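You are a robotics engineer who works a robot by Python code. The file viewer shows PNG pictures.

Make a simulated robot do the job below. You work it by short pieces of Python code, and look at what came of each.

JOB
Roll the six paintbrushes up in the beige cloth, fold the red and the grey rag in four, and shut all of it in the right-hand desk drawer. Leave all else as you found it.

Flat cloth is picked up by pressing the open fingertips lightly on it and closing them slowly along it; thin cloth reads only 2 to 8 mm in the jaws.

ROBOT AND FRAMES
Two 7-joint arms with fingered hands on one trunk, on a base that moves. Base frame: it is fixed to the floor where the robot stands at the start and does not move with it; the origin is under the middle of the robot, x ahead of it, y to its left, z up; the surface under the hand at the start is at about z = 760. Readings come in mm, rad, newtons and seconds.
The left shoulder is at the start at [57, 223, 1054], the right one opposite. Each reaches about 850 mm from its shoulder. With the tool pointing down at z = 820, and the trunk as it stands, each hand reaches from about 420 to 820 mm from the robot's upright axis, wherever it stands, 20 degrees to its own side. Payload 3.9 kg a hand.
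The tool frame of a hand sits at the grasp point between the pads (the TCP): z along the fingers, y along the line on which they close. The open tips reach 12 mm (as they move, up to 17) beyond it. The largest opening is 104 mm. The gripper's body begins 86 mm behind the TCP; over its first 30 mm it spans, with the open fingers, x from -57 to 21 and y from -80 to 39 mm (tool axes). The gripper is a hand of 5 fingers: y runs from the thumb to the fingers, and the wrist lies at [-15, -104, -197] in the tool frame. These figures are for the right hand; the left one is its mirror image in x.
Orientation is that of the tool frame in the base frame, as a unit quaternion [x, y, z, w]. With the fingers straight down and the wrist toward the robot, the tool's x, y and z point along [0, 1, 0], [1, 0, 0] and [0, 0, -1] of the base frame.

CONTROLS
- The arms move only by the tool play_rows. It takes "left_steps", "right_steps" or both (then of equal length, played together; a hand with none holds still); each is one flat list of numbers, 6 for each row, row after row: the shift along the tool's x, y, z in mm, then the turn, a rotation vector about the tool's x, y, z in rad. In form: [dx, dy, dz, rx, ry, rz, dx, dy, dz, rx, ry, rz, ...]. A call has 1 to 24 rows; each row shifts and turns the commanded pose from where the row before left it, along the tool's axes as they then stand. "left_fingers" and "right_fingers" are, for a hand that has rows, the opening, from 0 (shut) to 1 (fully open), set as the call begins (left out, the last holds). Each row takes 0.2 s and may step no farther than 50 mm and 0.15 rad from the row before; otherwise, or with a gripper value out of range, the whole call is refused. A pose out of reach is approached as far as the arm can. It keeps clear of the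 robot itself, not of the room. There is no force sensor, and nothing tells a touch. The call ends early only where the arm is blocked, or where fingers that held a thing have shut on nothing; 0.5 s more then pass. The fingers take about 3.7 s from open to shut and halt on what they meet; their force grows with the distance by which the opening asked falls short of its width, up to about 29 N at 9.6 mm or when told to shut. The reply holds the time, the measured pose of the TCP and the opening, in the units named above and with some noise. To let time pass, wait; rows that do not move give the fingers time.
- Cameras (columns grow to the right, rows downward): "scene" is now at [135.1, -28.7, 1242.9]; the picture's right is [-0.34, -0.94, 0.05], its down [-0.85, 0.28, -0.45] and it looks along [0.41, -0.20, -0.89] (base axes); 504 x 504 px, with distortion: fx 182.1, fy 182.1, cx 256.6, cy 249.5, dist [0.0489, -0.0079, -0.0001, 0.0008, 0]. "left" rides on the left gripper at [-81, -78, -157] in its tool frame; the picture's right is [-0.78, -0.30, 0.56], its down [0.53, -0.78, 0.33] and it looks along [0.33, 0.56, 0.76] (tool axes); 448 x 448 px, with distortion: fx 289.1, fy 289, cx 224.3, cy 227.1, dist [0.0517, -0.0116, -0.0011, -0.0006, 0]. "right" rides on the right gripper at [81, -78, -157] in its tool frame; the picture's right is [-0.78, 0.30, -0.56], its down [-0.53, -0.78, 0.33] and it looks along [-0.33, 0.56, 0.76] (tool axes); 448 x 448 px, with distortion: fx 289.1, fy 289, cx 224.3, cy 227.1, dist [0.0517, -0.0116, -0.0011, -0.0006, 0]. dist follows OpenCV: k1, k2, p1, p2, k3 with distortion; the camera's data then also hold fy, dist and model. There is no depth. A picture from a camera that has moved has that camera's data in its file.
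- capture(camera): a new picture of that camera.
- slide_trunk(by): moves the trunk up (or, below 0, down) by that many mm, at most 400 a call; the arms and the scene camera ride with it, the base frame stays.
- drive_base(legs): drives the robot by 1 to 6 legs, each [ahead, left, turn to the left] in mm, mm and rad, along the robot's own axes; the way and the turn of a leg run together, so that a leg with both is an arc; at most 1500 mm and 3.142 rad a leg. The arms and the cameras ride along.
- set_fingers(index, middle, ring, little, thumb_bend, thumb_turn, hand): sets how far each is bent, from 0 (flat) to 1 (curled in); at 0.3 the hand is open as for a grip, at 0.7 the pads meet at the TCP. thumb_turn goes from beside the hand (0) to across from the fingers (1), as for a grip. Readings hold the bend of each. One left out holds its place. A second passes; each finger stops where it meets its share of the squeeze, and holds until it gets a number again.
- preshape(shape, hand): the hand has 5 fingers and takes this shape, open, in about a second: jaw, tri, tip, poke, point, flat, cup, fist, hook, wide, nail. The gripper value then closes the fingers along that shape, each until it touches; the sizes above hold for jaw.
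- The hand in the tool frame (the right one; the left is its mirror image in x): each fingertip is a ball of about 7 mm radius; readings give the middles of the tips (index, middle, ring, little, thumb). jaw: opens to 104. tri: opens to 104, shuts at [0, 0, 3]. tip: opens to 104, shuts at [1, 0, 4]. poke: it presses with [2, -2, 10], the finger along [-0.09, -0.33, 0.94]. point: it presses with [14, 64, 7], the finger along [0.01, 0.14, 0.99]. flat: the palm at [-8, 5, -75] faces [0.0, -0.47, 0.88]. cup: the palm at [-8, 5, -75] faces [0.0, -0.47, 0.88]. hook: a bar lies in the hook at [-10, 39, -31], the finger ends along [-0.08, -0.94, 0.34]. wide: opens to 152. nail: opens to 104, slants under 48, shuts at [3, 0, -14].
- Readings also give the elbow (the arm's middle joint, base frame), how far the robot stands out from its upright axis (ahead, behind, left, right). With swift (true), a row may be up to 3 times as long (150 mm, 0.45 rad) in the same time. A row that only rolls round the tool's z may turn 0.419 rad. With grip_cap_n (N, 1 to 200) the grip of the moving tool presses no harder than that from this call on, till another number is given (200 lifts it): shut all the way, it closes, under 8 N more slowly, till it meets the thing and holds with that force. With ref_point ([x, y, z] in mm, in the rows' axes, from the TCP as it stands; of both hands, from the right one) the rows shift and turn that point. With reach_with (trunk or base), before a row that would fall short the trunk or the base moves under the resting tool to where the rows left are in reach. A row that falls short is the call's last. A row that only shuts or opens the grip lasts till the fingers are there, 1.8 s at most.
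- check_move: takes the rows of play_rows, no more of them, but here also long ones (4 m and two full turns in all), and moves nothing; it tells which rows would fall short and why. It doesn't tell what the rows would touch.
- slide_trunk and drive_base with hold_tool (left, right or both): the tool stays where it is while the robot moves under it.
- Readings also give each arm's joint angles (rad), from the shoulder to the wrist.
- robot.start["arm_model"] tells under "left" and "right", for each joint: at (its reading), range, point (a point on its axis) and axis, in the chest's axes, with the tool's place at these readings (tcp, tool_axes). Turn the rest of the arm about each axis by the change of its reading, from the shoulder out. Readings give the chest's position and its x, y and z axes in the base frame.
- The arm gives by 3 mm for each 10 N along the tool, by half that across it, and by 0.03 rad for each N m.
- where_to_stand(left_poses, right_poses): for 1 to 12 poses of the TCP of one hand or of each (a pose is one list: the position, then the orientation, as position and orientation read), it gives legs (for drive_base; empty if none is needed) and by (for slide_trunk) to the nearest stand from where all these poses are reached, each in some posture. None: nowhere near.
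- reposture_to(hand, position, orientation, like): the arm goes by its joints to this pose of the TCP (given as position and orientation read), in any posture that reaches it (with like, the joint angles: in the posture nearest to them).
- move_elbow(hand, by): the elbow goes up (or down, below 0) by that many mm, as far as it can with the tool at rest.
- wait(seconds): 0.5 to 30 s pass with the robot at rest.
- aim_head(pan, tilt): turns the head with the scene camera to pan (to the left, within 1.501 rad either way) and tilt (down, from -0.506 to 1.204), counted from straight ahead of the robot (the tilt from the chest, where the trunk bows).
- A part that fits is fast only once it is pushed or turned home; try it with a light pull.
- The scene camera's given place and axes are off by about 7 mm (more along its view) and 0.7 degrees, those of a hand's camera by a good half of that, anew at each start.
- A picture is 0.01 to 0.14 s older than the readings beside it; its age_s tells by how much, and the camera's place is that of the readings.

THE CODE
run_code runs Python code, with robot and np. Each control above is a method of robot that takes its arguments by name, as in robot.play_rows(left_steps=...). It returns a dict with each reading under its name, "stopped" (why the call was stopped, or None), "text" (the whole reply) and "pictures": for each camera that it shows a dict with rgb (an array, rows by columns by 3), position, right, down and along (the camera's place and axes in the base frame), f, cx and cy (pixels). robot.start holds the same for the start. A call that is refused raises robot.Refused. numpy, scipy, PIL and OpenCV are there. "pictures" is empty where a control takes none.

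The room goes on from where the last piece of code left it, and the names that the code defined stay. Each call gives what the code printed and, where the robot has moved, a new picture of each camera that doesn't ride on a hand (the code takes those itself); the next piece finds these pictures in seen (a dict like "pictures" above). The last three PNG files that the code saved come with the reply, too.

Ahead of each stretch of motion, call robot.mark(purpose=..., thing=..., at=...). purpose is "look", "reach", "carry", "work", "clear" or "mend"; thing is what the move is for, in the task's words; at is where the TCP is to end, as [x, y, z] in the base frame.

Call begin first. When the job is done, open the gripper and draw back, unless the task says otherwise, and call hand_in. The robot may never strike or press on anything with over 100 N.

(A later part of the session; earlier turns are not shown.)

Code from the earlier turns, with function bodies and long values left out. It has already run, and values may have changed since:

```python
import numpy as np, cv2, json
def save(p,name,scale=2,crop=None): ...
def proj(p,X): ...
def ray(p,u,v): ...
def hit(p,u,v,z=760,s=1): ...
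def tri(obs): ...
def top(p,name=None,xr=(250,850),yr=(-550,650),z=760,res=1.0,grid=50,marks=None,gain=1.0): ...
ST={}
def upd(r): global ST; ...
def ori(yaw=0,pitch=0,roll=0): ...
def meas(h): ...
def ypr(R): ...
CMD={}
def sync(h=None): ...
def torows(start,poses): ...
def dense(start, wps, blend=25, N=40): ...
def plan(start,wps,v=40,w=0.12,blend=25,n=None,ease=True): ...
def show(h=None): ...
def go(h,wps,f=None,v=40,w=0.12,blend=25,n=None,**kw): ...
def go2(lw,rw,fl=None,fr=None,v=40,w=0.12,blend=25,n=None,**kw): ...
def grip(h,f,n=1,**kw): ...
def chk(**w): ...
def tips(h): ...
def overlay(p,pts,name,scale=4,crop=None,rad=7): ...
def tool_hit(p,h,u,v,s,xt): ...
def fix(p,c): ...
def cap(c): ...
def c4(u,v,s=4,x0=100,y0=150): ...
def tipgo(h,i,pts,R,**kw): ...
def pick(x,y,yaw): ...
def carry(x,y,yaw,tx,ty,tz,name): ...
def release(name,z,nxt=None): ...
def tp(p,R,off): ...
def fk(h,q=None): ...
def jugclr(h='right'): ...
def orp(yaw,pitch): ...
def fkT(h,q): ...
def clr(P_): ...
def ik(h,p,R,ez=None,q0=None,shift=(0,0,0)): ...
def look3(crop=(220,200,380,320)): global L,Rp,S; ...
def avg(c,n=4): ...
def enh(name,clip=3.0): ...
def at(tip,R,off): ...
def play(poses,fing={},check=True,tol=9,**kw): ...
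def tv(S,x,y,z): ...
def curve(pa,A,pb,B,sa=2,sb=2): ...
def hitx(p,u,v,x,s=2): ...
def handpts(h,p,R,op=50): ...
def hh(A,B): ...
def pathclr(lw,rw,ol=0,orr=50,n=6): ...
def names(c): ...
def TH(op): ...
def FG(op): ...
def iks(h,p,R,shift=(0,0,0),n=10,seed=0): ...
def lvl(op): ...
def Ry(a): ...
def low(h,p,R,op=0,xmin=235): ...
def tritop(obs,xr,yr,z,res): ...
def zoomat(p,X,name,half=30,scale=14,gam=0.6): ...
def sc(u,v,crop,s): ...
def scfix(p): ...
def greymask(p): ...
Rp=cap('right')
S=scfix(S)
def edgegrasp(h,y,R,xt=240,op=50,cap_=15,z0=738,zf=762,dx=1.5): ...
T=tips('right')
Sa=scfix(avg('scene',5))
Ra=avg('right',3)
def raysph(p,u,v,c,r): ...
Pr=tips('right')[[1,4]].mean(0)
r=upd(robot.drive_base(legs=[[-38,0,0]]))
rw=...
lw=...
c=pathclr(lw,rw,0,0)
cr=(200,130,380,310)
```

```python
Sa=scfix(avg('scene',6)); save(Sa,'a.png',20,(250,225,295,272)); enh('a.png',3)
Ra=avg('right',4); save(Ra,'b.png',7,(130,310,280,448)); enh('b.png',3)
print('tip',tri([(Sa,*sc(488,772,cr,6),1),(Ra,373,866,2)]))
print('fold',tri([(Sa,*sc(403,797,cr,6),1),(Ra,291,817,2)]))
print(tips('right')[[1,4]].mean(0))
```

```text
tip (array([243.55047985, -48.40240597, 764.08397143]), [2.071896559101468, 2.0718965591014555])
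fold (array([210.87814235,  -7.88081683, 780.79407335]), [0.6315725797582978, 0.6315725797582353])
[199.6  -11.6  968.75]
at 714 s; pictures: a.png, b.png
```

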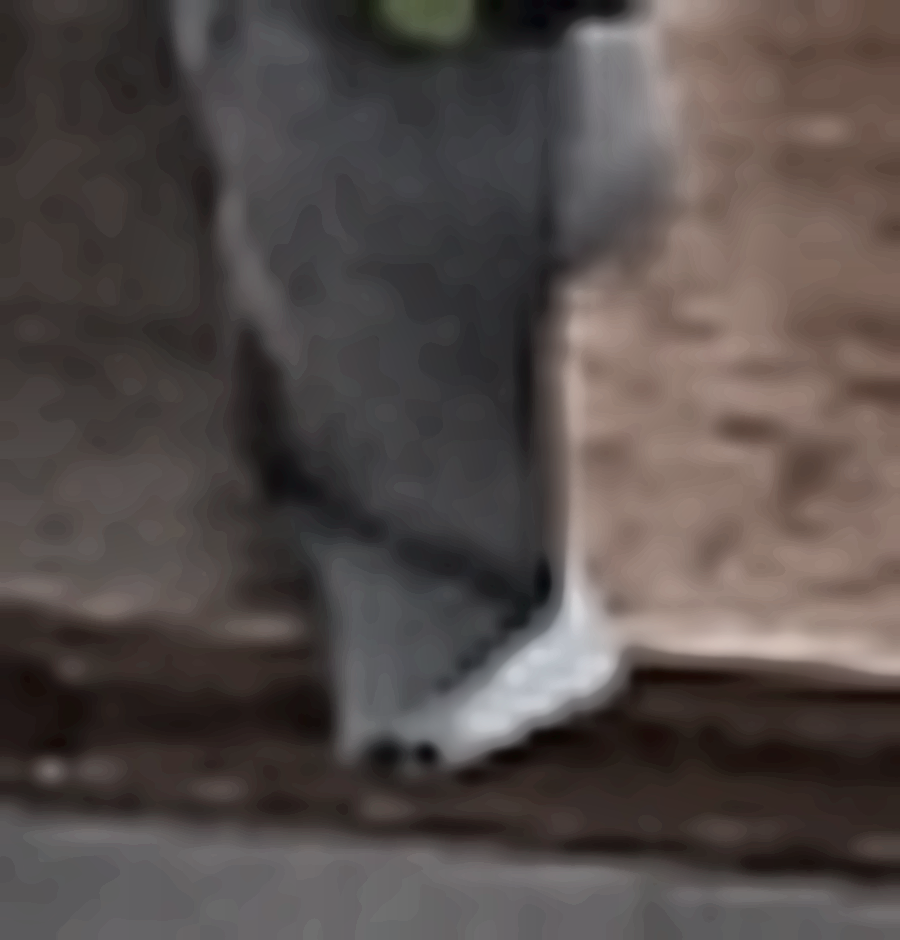

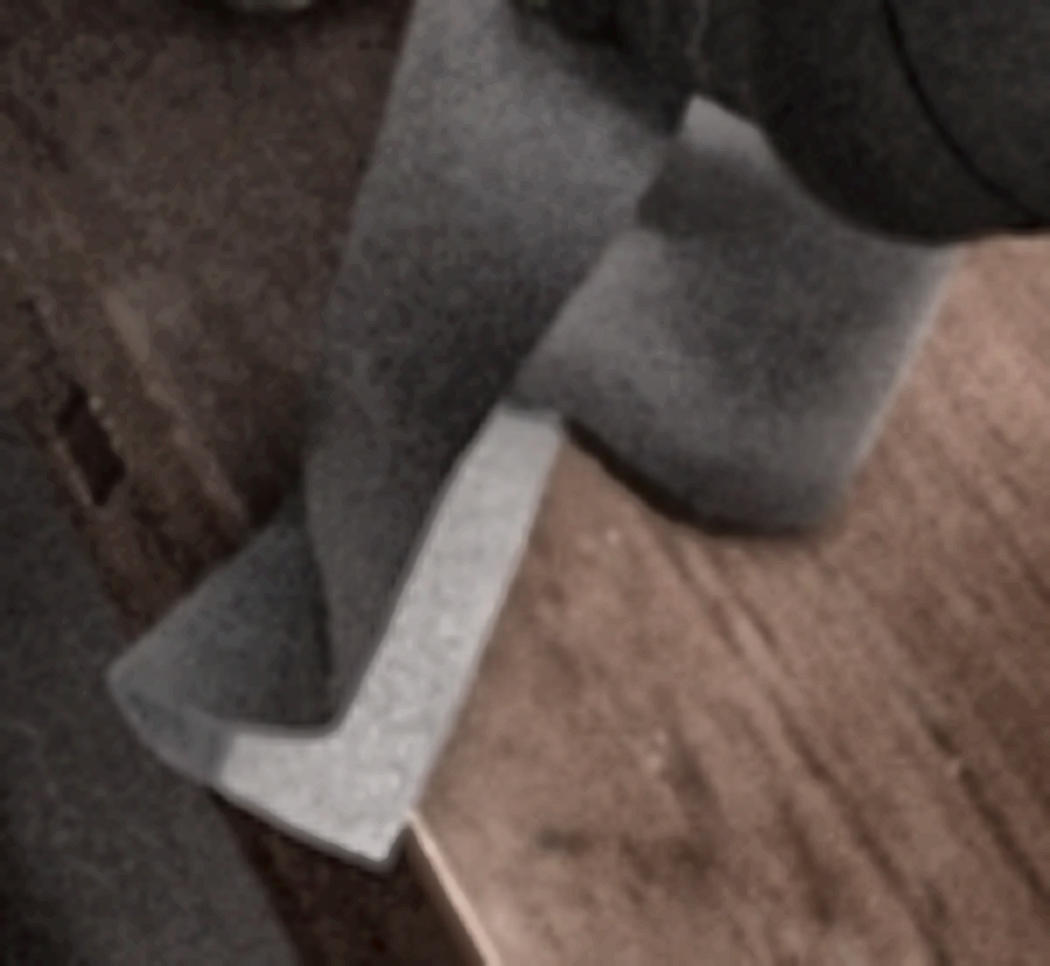

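```python
rw=[(np.array([188,15,1030.]),ori(40,-25,15)),(np.array([184,22,1045.]),ori(40,-25,15))]
lw=[(np.array([372,32,1035.]),ori(-22,-4)),(np.array([372,35,1048.]),ori(-22,-4))]
c=pathclr(lw,rw,0,0); print(c); assert min(c)>20
go2(lw,rw,v=14,w=0.1,blend=10)
rw=[(np.array([182,-15,1005.]),ori(40,-25,15)),(np.array([186,-75,955.]),ori(42,-24,12)),(np.array([215,-125,915.]),ori(44,-20,10))]
lw=[(np.array([370,0,1005.]),ori(-25,-4)),(np.array([373,-45,955.]),ori(-28,-4)),(np.array([398,-80,915.]),ori(-32,-6))]
c=pathclr(lw,rw,0,0); print(c); assert min(c)>20
go2(lw,rw,v=14,w=0.1,blend=20)
show()
cr=(200,130,380,310); look3(cr); enh('b.png',2); enh('c.png',2)
```

```text
[48, 47, 46, 46, 44, 44, 44, 44, 44, 44]
[44, 43, 43, 43, 43, 44, 45, 46, 47, 48, 47, 47, 46, 46, 46]
left [397.8 -79.8 916.3] [-31.8  -6.   -0.2] err [-0.2  0.2  1.3] open 0.0 elbow [120.0, 240.0, 1152.0] q [ 2.12  0.23 -1.98  1.34  1.54 -0.71  0.69]
right [ 214.  -122.5  914.8] [ 44.1 -20.1   9.8] err [-1.   2.5 -0.2] open 0.0 elbow [-12.0, -534.0, 1107.0] q [ 2.14  1.03 -1.99  2.24  1.22 -0.43  0.73]
at 722 s; pictures: scene, a.png, b.png, c.png
```

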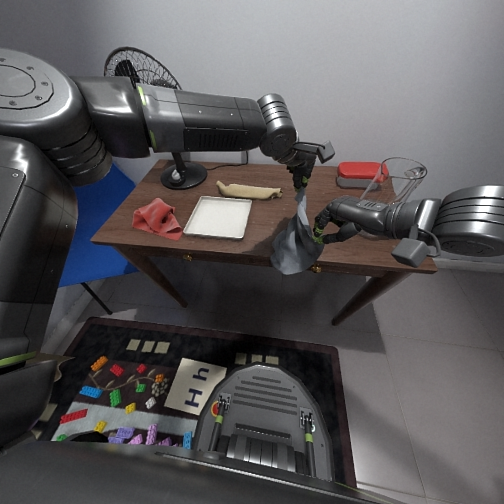

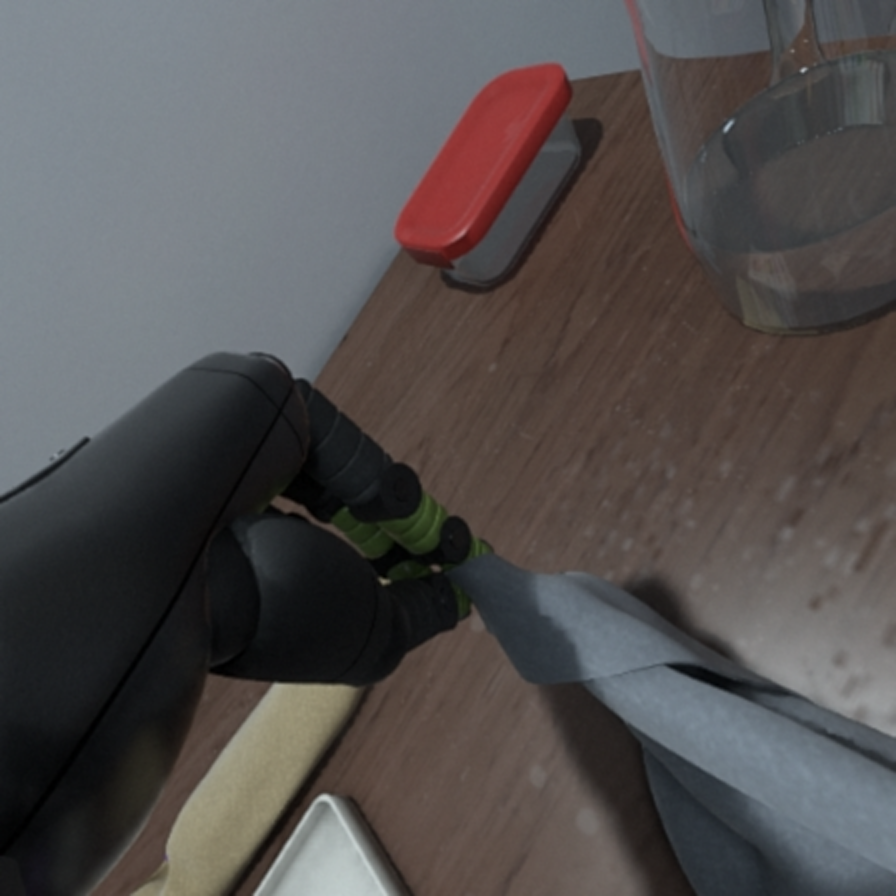

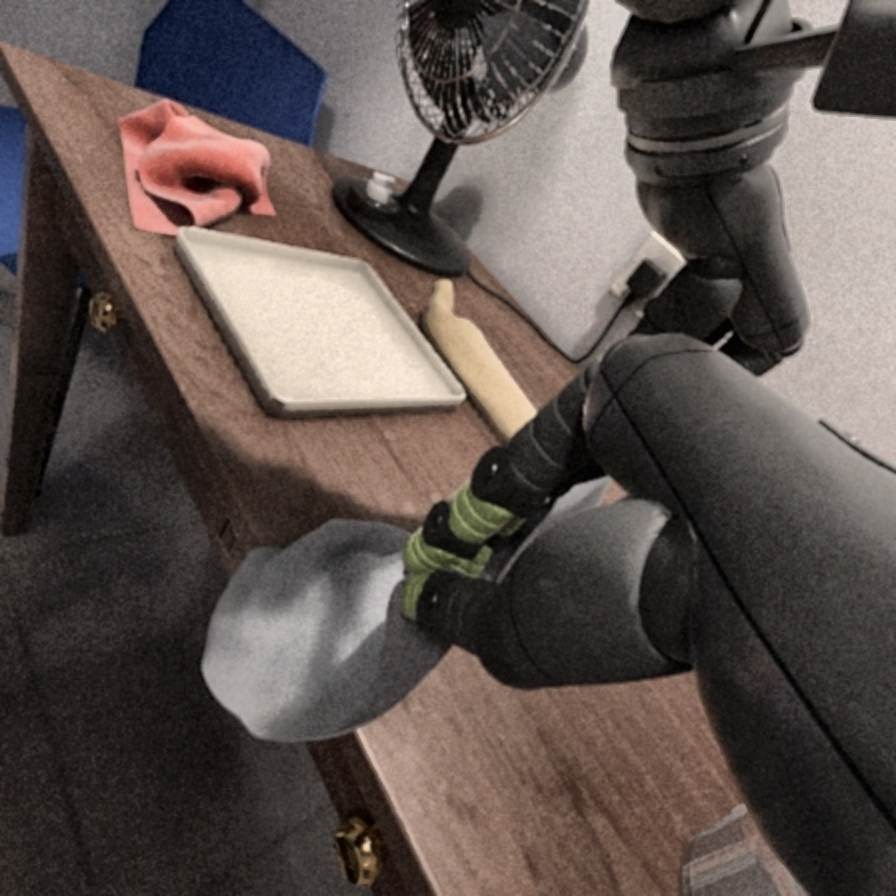

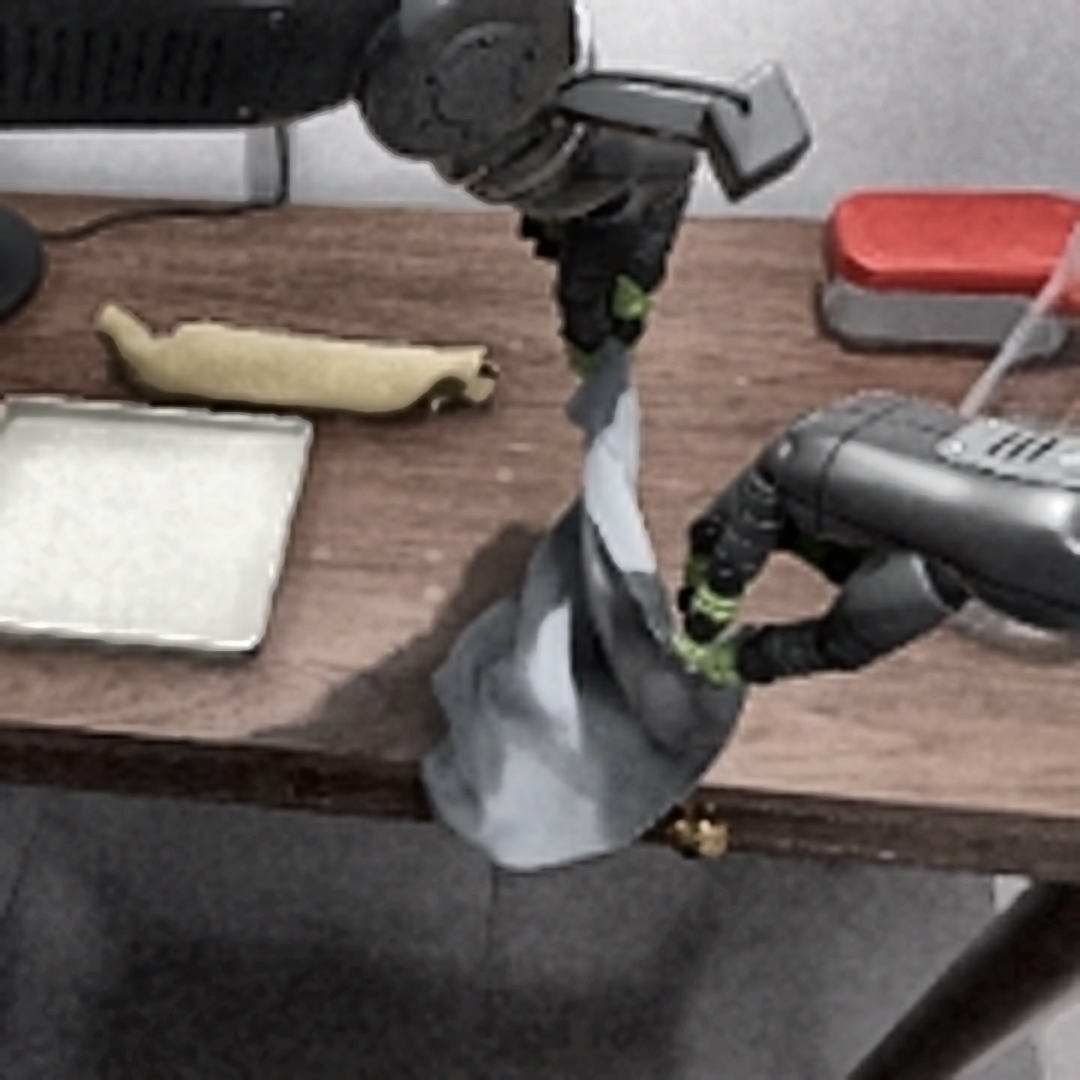

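```python
rw=[(np.array([255,-140,918.]),ori(42,-20,10)),(np.array([295,-152,920.]),ori(40,-18,8))]
lw=[(np.array([435,-85,915.]),ori(-34,-9)),(np.array([472,-85,915.]),ori(-36,-14))]
c=pathclr(lw,rw,0,0); print(c); assert min(c)>20
for h,w in (('left',lw),('right',rw)):
    q=None
    for p,R in w:
        q,e,P_=ik(h,p,R,q0=q); print(h,p,round(e,1),clr(P_),q.round(2))
go2(lw,rw,v=10,w=0.1,blend=20)
show(); print(jugclr())
cr=(240,180,380,300); look3(cr); enh('b.png',2); enh('c.png',2)
```

```text
[46, 46, 47, 47, 48, 49, 49, 50, 51, 52]
left [435. -85. 915.] 0.0 213 [ 2.06  0.19 -1.93  1.19  1.59 -0.67  0.52]
left [472. -85. 915.] 0.0 216 [ 1.98  0.17 -1.88  1.05  1.63 -0.59  0.35]
right [ 255. -140.  918.] 0.0 137 [ 2.16  1.03 -1.99  2.11  1.43 -0.42  0.52]
right [ 295. -152.  920.] 0.0 107 [ 2.16  0.96 -1.98  1.98  1.52 -0.46  0.44]
left [471.6 -85.4 916.5] [-35.7 -14.   -0.2] err [-0.4 -0.4  1.5] open 0.0 elbow [135.0, 221.0, 1105.0] q [ 1.95  0.17 -1.86  1.03  1.62 -0.6   0.33]
right [ 293.  -150.1  920.2] [ 40.1 -18.1   8.2] err [-2.   1.9  0.2] open 0.0 elbow [8.0, -517.0, 1120.0] q [ 2.16  0.94 -2.01  1.97  1.51 -0.43  0.45]
(86, array([ 257., -214.,  989.]))
at 729 s; pictures: scene, a.png, b.png, c.png
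```

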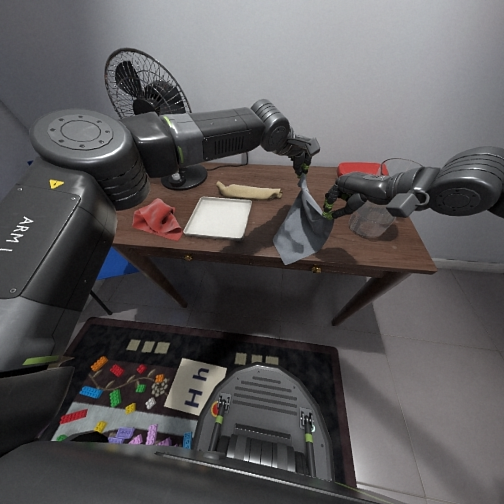

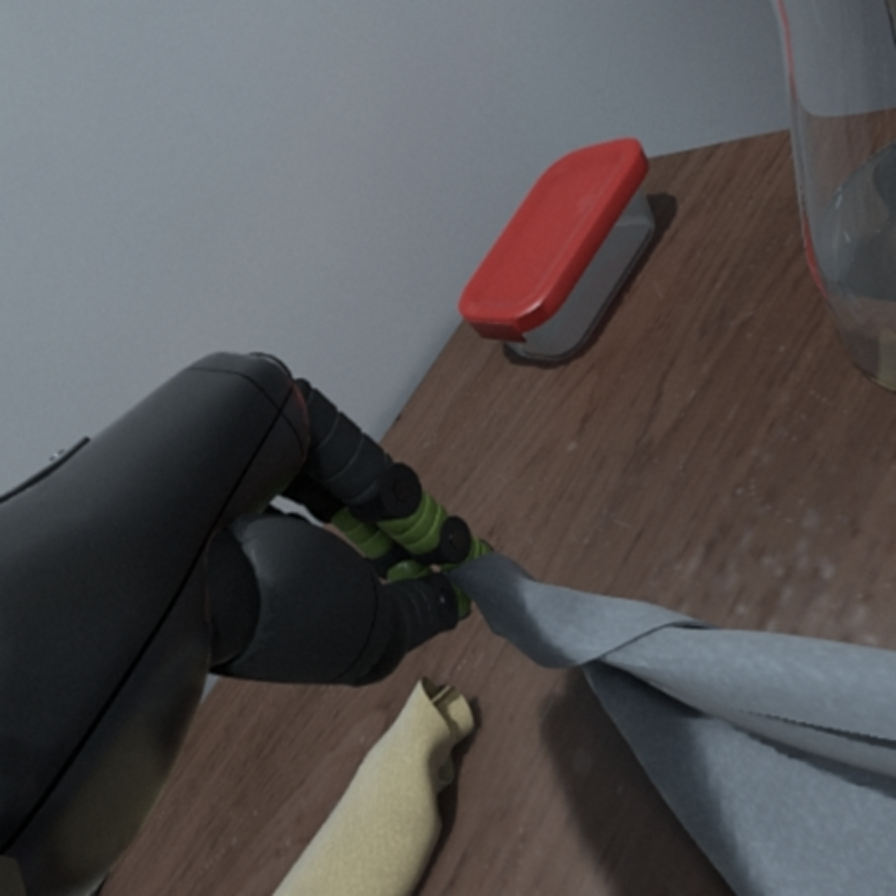

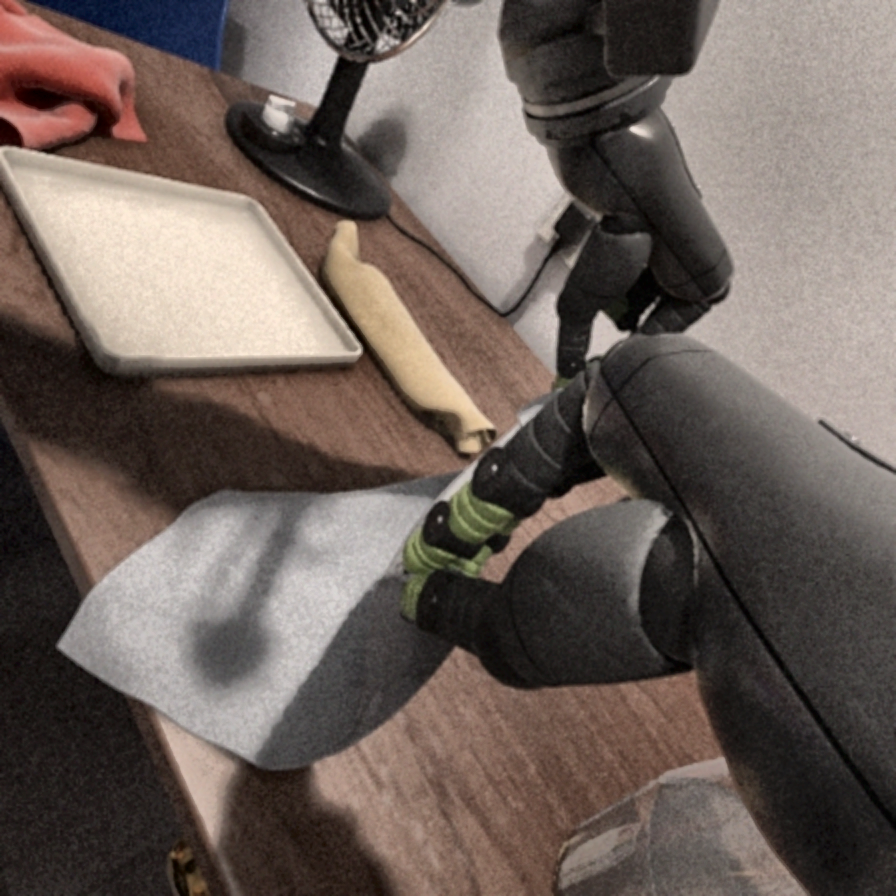

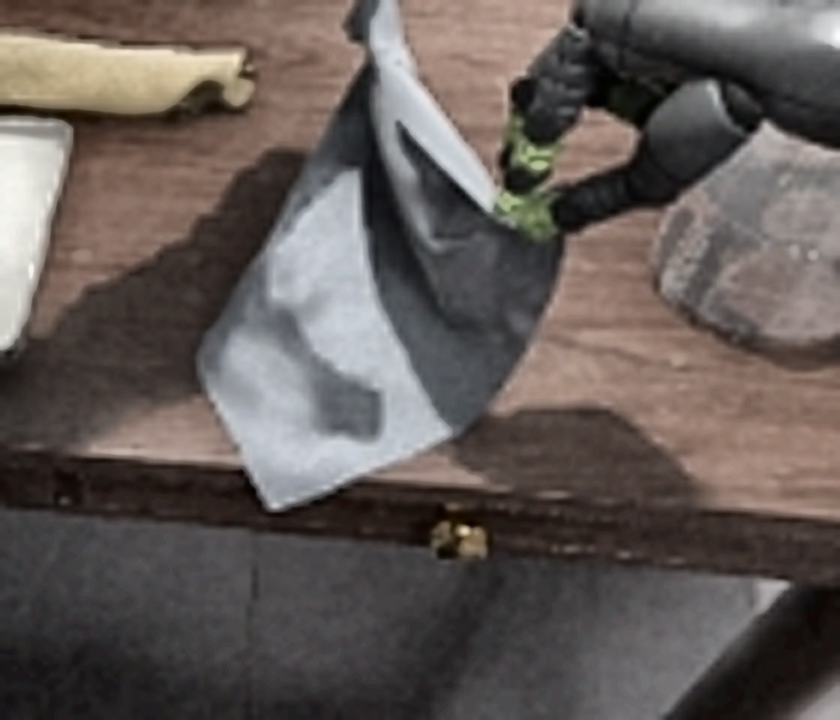

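```python
S=scfix(S)
Dp=tri([(S,*sc(274,512,cr,6),1),(Rp,57,648,2)]); print(Dp, hit(Rp,57,648,759,2), hit(S,*sc(274,512,cr,6),759))
robot.mark(purpose='clear',thing='grey rag',at=[430,-70,820])
go('left',[(np.array([455,-82,870.]),ori(-34,-14)),(np.array([425,-80,822.]),ori(-32,-14))],v=14,blend=15)
go('left',[CMD['left']],f=46/104,n=4)
show(); look3(cr)
```

```text
(array([227.53319557, -64.68731273, 754.84572648]), [1.9358399028212714, 1.935839902821221]) [228.14530499 -64.8925016  759.        ] [223.12480559 -65.44406528 759.        ]
left [424.6 -80.1 823.4] [-32.  -14.   -0.3] err [-0.4 -0.1  1.4] open 46.2 elbow [135.0, 241.0, 1092.0] q [ 1.92  0.23 -2.05  1.33  1.07 -0.48  1.02]
right [ 294.  -150.1  919.7] [ 40.1 -18.1   8.2] err [-1.   1.9 -0.3] open 0.0 elbow [9.0, -516.0, 1119.0] q [ 2.16  0.94 -2.01  1.97  1.51 -0.43  0.45]
at 735 s; pictures: scene, a.png, b.png, c.png
```

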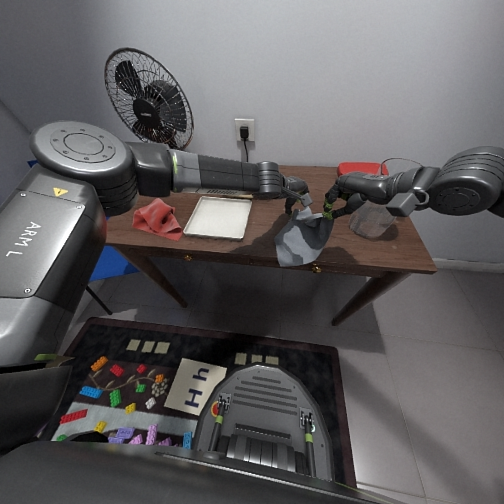

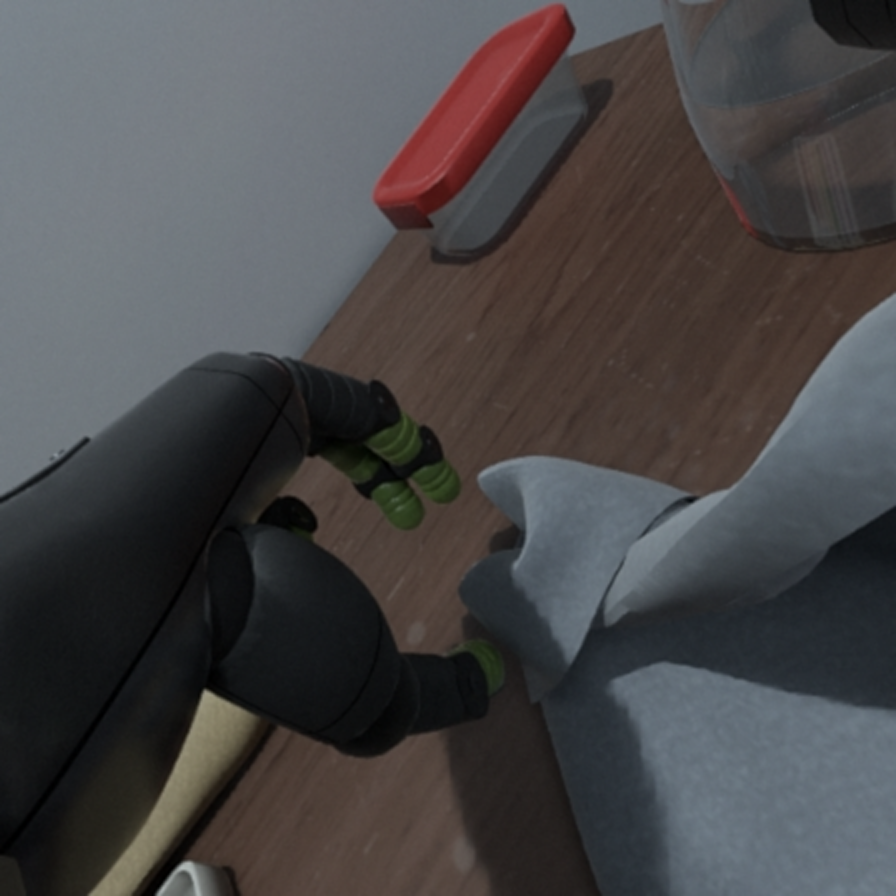

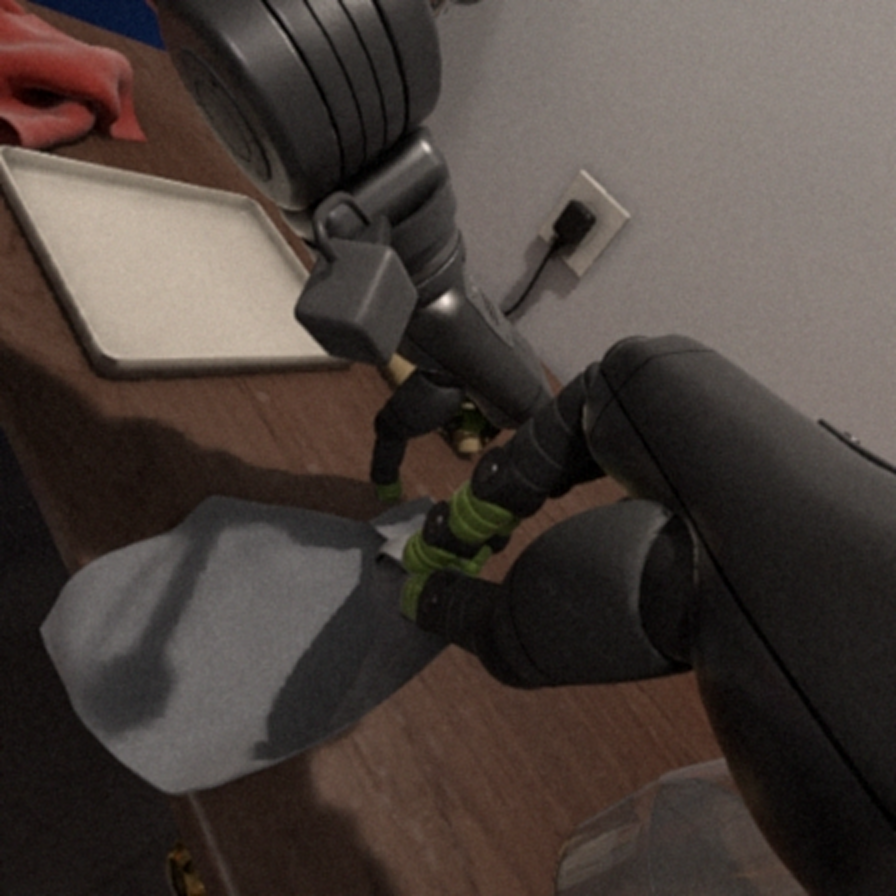

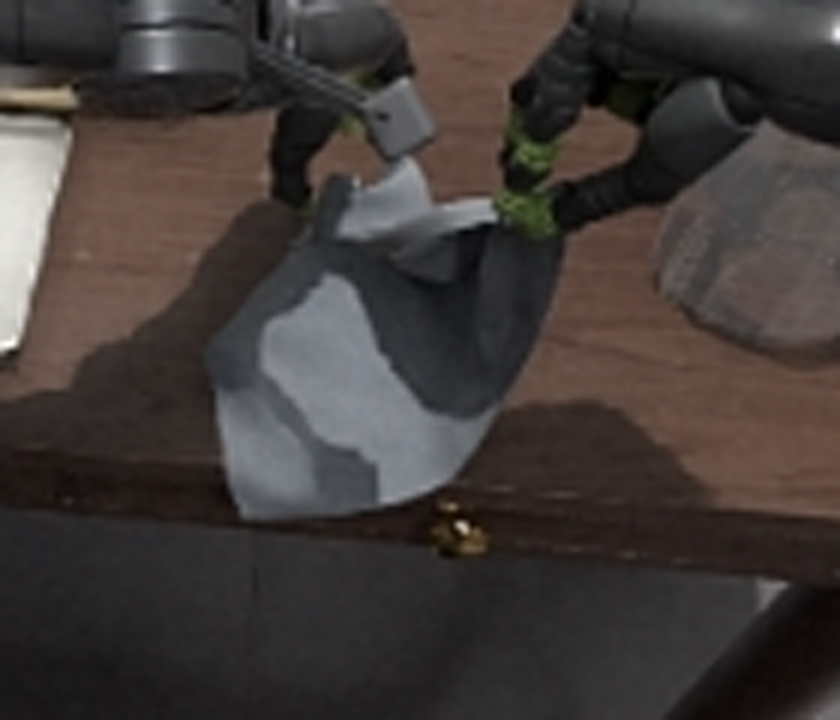

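```python
S=scfix(S)
print(tri([(S,*sc(242,518,cr,6),1),(Rp,40,630,2)]))
top(Rp,'c.png',(190,330),(-190,0),z=760,res=0.25,grid=10)
RD=ori(-10,-50); pre=at([205,-62,730],RD,TH(54))
lw=[(np.array([415,-45,855.]),ori(-30,-16)),(np.array([330,10,860.]),ori(-22,-30)),(np.array([225,-25,815.]),ori(-12,-47)),(pre[0]+np.array([-6,6,24]),RD),pre]
c=pathclr(lw,[CMD['right']]*len(lw),50,0); print(c); assert min(c)>12
robot.mark(purpose='reach',thing='grey rag',at=[240,-66,765])
go('left',lw,f=54/104,v=[14,25,30,20,10],w=0.12,blend=15)
show('left'); print(tips('left'))
La=avg('left',3); Ra=avg('right',2); save(La,'a.png',2); enh('a.png',2); save(Ra,'b.png',2)
```

```text
(array([227.77291587, -49.1832272 , 743.916753  ]), [1.5949365830980944, 1.5949365830980229])
[26, 32, 39, 47, 54, 73, 94, 106, 115, 125, 119, 115, 114, 118, 126, 125, 124, 123, 124, 125, 126, 128, 130, 132, 134]
left [223.1 -66.1 758.8] [ -9.8 -49.9  -0.1] err [-1.2 -0.7  0.8] open 53.6 elbow [100.0, 259.0, 900.0] q [ 1.31  0.28 -2.04  2.03 -0.56 -1.75  1.88]
[[246.3 -79.  782.4]
 [248.6 -61.1 781.9]
 [182.2 -33.2 789. ]
 [177.  -20.7 793.5]
 [203.  -62.6 730.4]]
at 741 s; pictures: scene, c.png, a.png, b.png
```

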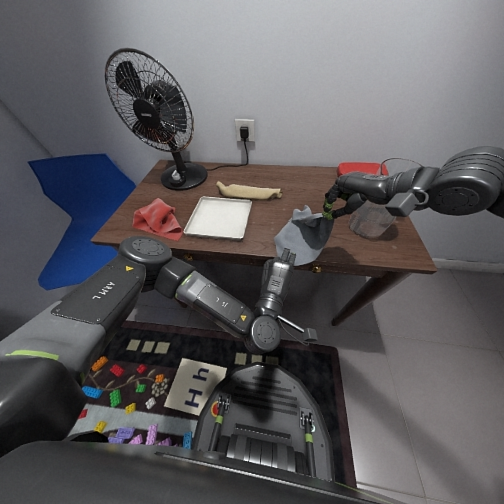

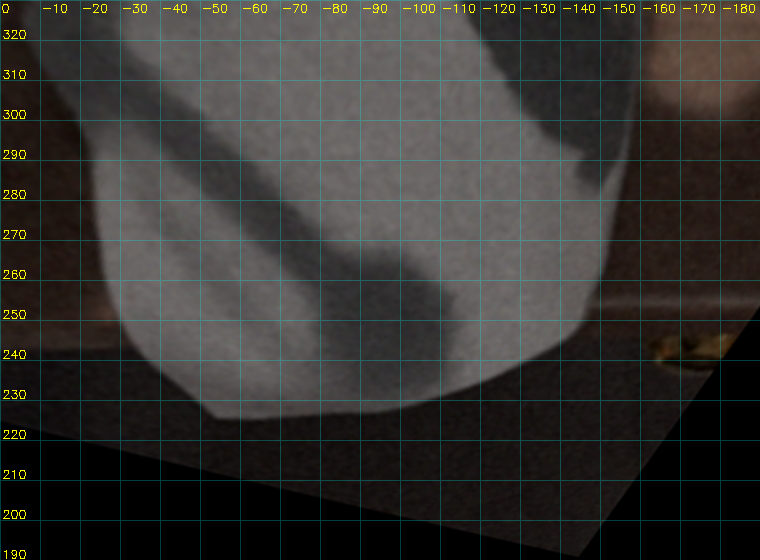

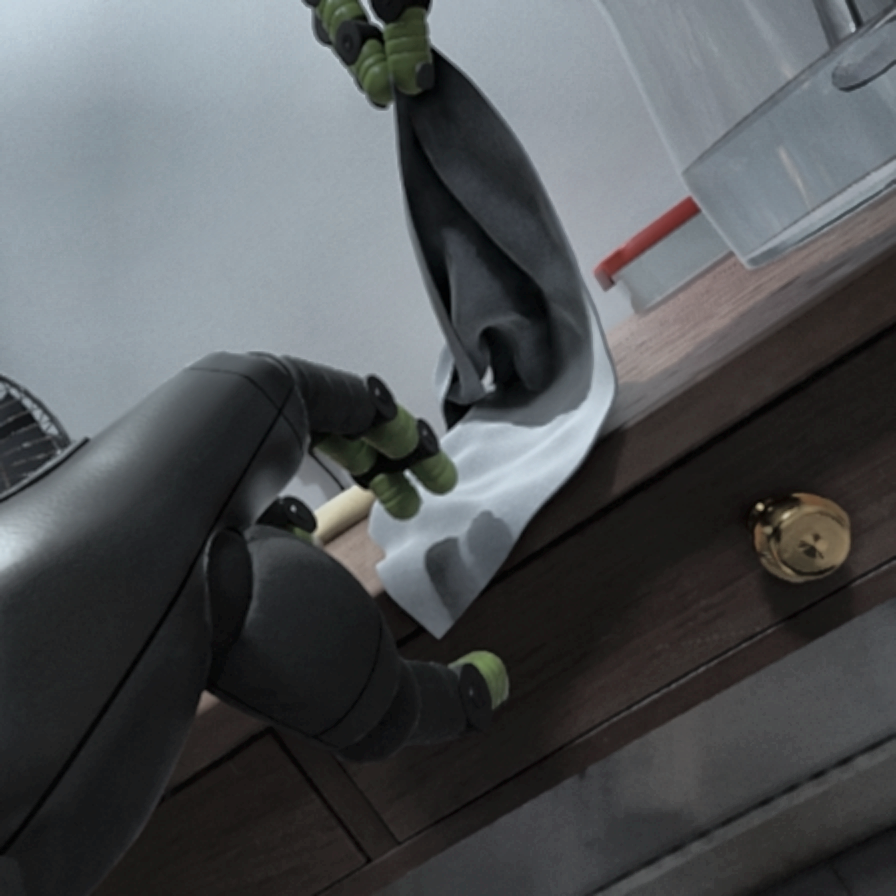

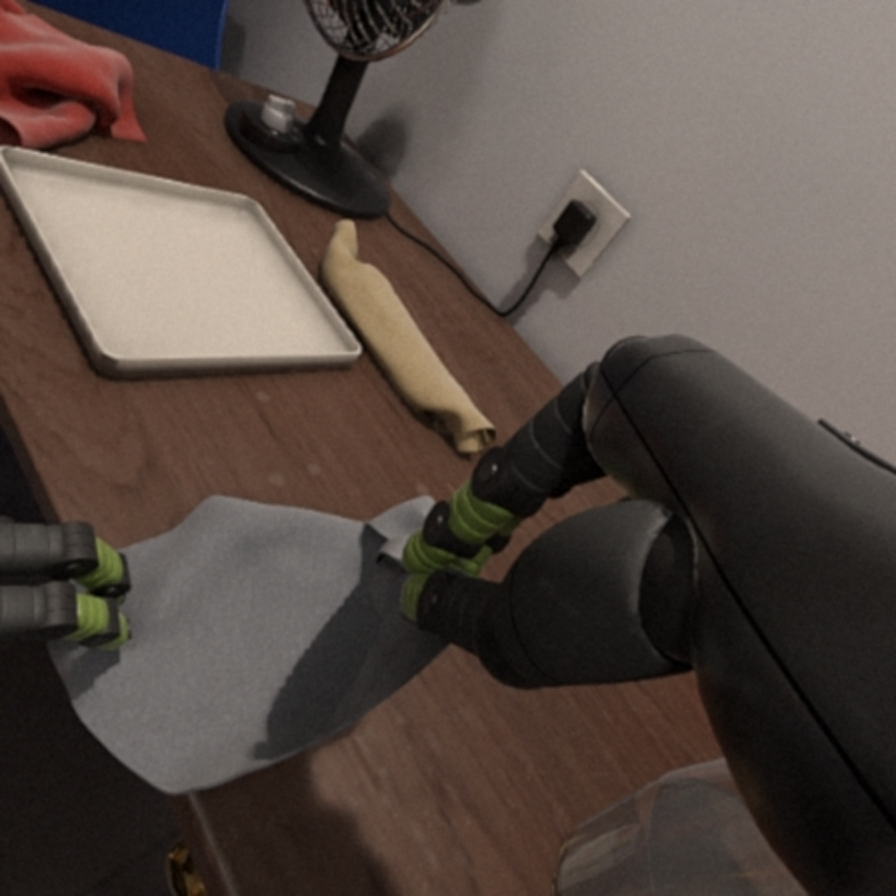

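```python
print(tri([(La,440,638,2),(Rp,40,630,2)]))
go('left',[at([222,-56,728],RD,TH(54))],v=10)
edgegrasp('left',-56,RD,xt=239,op=54,z0=728)
La=avg('left',2); save(La,'a.png',4,(120,170,340,390)); enh('a.png',2)
```

```text
(array([230.37940422, -47.45271464, 738.7981919 ]), [1.601944078059157, 1.6019440780591607])
left [241.4 -57.4 770.6] [ -9.7 -49.8  -0.2] err [-1.3 -1.   1.3] open 0.0 elbow [103.0, 271.0, 913.0] q [ 1.35  0.32 -2.02  2.04 -0.52 -1.7   1.88]
[[244.4 -66.5 770.1]
 [249.  -49.9 769.7]
 [196.2 -23.6 804.1]
 [192.5 -12.5 807.4]
 [236.9 -56.4 759.8]] [16.25884375 16.9313319 ]
at 752 s; pictures: scene, a.png
```

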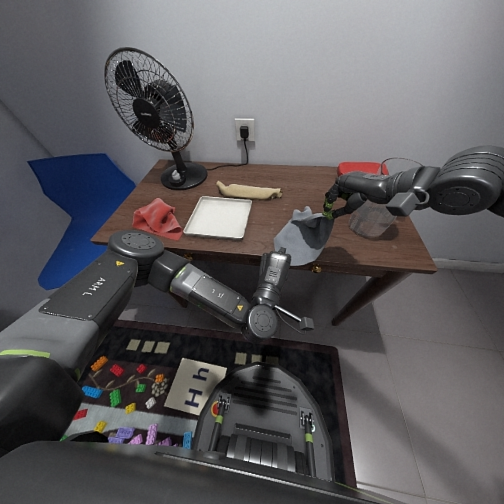

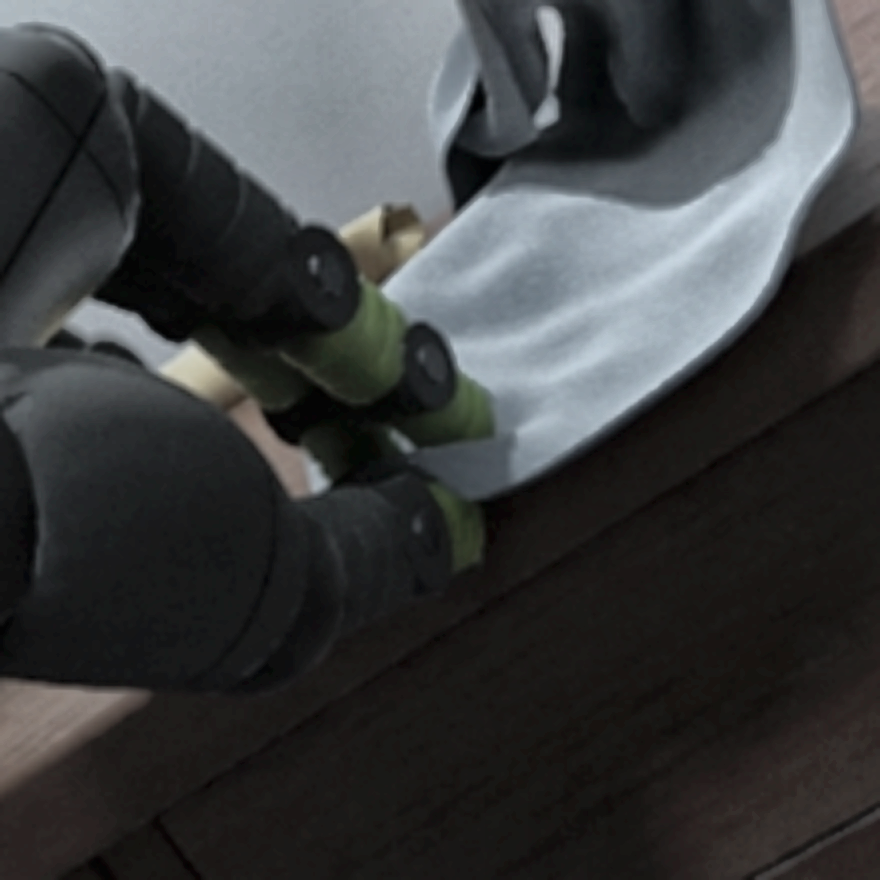

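```python
robot.mark(purpose='work',thing='grey rag',at=[270,-150,1045])
lw=[(np.array([250,-45,800.]),ori(-12,-48)),(np.array([320,10,900.]),ori(-30,-35)),(np.array([400,5,1045.]),ori(-50,-20))]
rw=[(np.array([293,-151,925.]),ori(42,-18,8)),(np.array([285,-155,965.]),ori(55,-16,5)),(np.array([270,-150,1045.]),ori(75,-12,0))]
c=pathclr(lw,rw,0,0); print(c); assert min(c)>20
for h,w in (('left',lw),('right',rw)):
    q=None
    for p,R in w:
        q,e,P_=ik(h,p,R,q0=q); print(h,p,round(e,1),clr(P_),q.round(2))
go2(lw,rw,v=18,w=0.1,blend=25)
show()
```

```text
[119, 115, 113, 110, 107, 104, 105, 111, 119, 126, 121, 122, 123, 122, 126]
left [250. -45. 800.] 0.0 352 [ 1.45  0.4  -1.98  2.15 -0.43 -1.64  1.84]
left [320.  10. 900.] 0.0 365 [ 1.96  0.77 -1.95  2.12  0.17 -0.77  1.65]
left [ 400.    5. 1045.] 0.0 374 [ 1.84  0.55 -1.22  1.39  1.59 -0.98 -0.01]
right [ 293. -151.  925.] 0.0 107 [ 2.17  0.96 -1.98  1.96  1.63 -0.46  0.32]
right [ 285. -155.  965.] 0.0 121 [ 2.1   0.96 -1.76  1.85  2.   -0.7  -0.17]
right [ 270. -150. 1045.] 0.0 187 [ 2.15  0.84 -1.58  1.63  2.27 -1.08 -0.53]
left [ 399.     5.6 1045.5] [-49.9 -20.1  -0.2] err [-1.   0.6  0.5] open 0.0 elbow [39.0, 276.0, 1265.0] q [ 2.58  0.32 -2.55  1.39  0.17  0.43  2.18]
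right [ 268.6 -148.  1044.9] [ 74.9 -12.    0.1] err [-1.4  2.  -0.1] open 0.0 elbow [30.0, -492.0, 1139.0] q [ 2.17  0.84 -1.64  1.64  2.29 -1.04 -0.55]
at 758 s; pictures: scene
```

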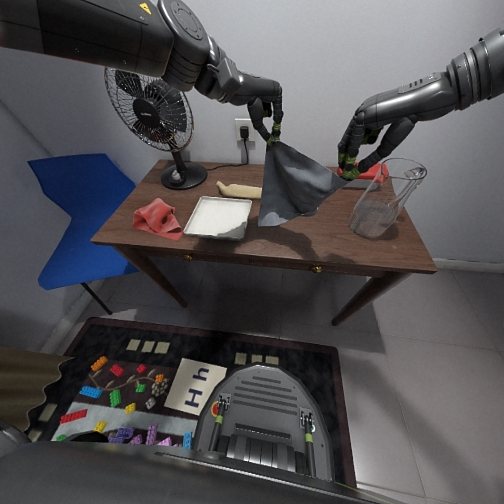

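```python
cr=(220,110,380,300); look3(cr); enh('b.png',2); enh('c.png',2)
print(ST['left_fingertips'],ST['right_fingertips'])
```

```text
[[-8.4, 2.5, 3.8], [9.1, 2.9, 6.5], [24.9, -3.9, -66.7], [36.2, -5.1, -70.1], [0.4, -9.8, 3.1]] [[6.2, 0.3, 3.5], [-7.2, 1.4, 5.2], [-25.1, -5.4, -66.0], [-37.6, -4.7, -70.9], [1.1, -10.3, 4.4]]
at 760 s; pictures: a.png, b.png, c.png
```

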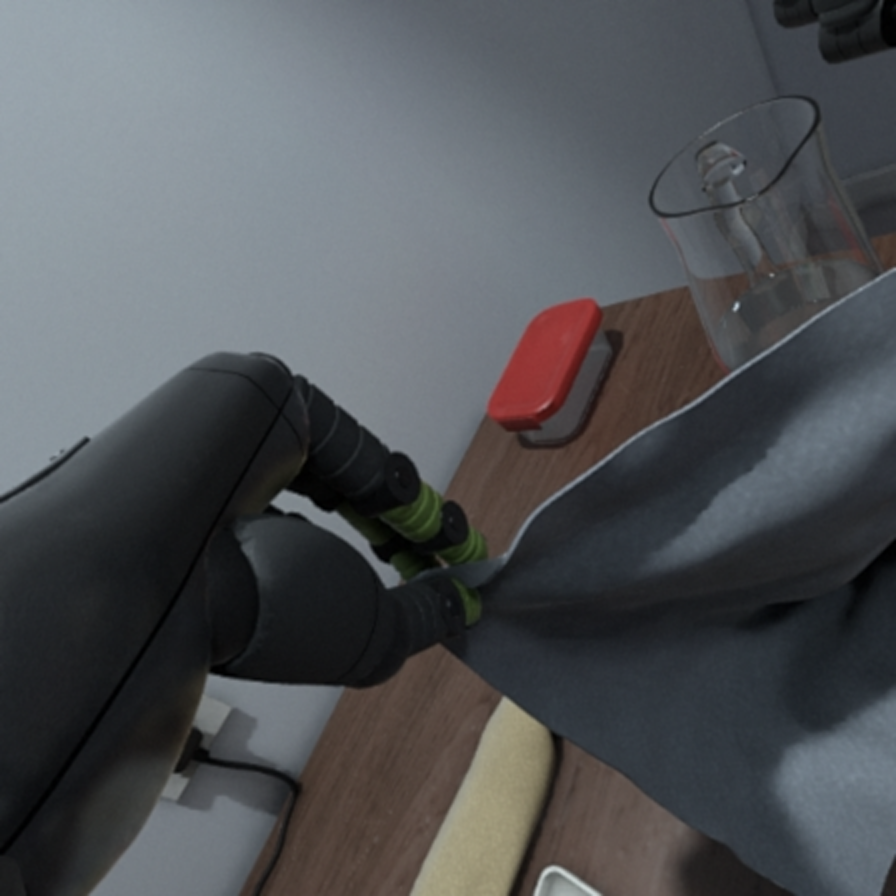

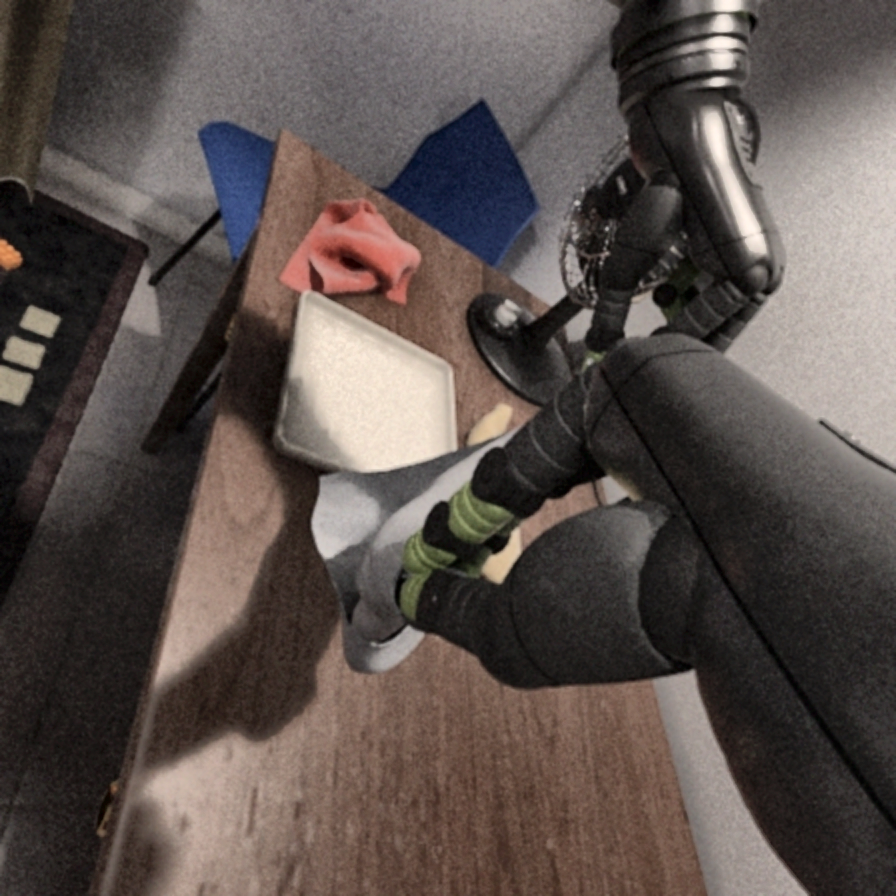

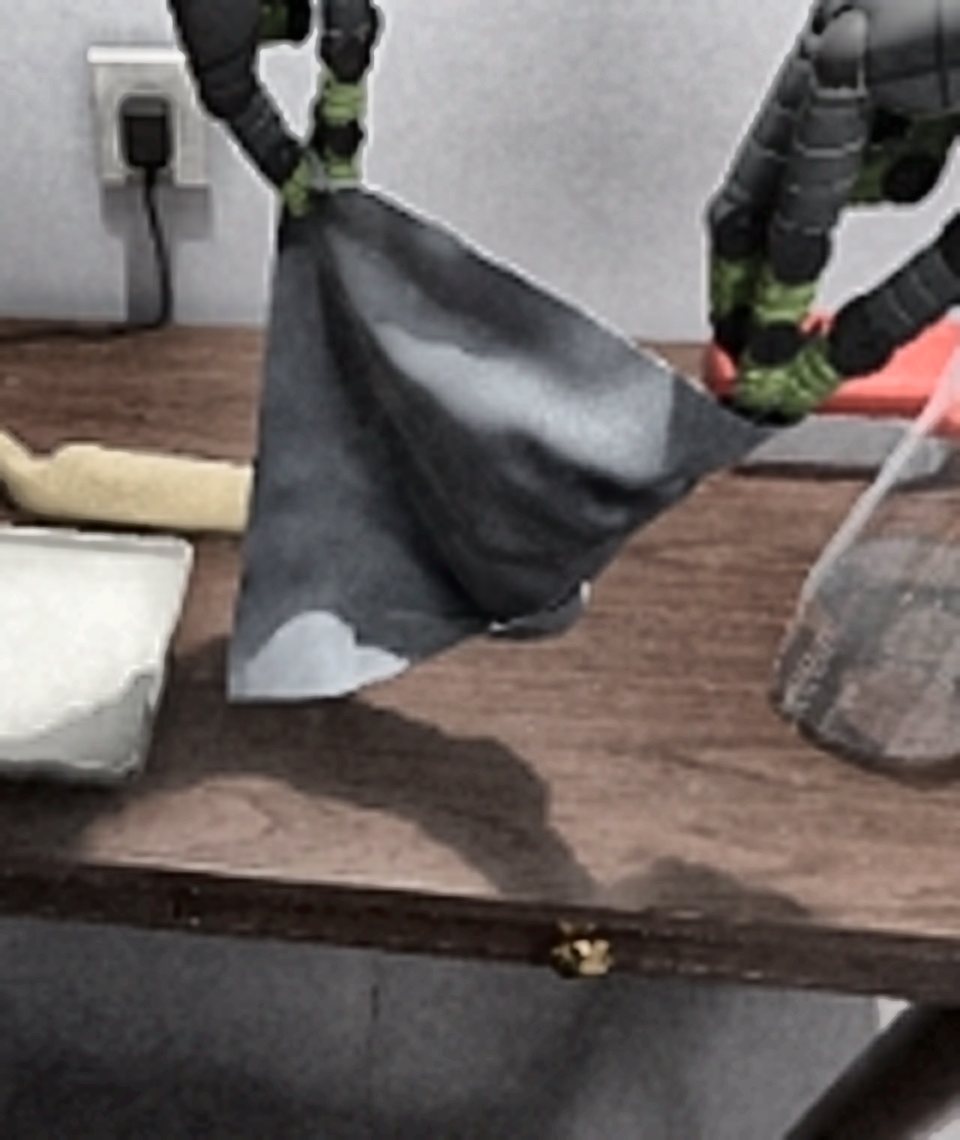

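```python
Sa=scfix(avg('scene',6)); Ra=avg('right',3)
Pl=tips('left')[[0,1,4]].mean(0); Pr=tips('right')[[1,4]].mean(0); print(Pl,Pr,np.linalg.norm(Pl-Pr))
print('C',tri([(Sa,*sc(230,700,cr,6),1),(Ra,320,476,2)]))
overlay(Sa,[Pl,Pr,Pl-[0,0,235],Pr-[0,0,235],(Pl+Pr)/2-[0,0,235]],'a.png',9,(250,130,360,250),rad=4); enh('a.png',3)
overlay(Ra,[Pl,Pr,Pl-[0,0,235],Pr-[0,0,235],(Pl+Pr)/2-[0,0,235]],'b.png',7,(140,200,280,350),rad=4); enh('b.png',3)
```

```text
[ 399.36666667    5.7        1040.8       ] [ 270.65 -152.   1039.3 ] 203.56699211261576
C (array([316.3094971 ,  33.22580308, 823.30360553]), [2.6790948627406213, 2.6790948627406115])
at 766 s; pictures: a.png, b.png
```

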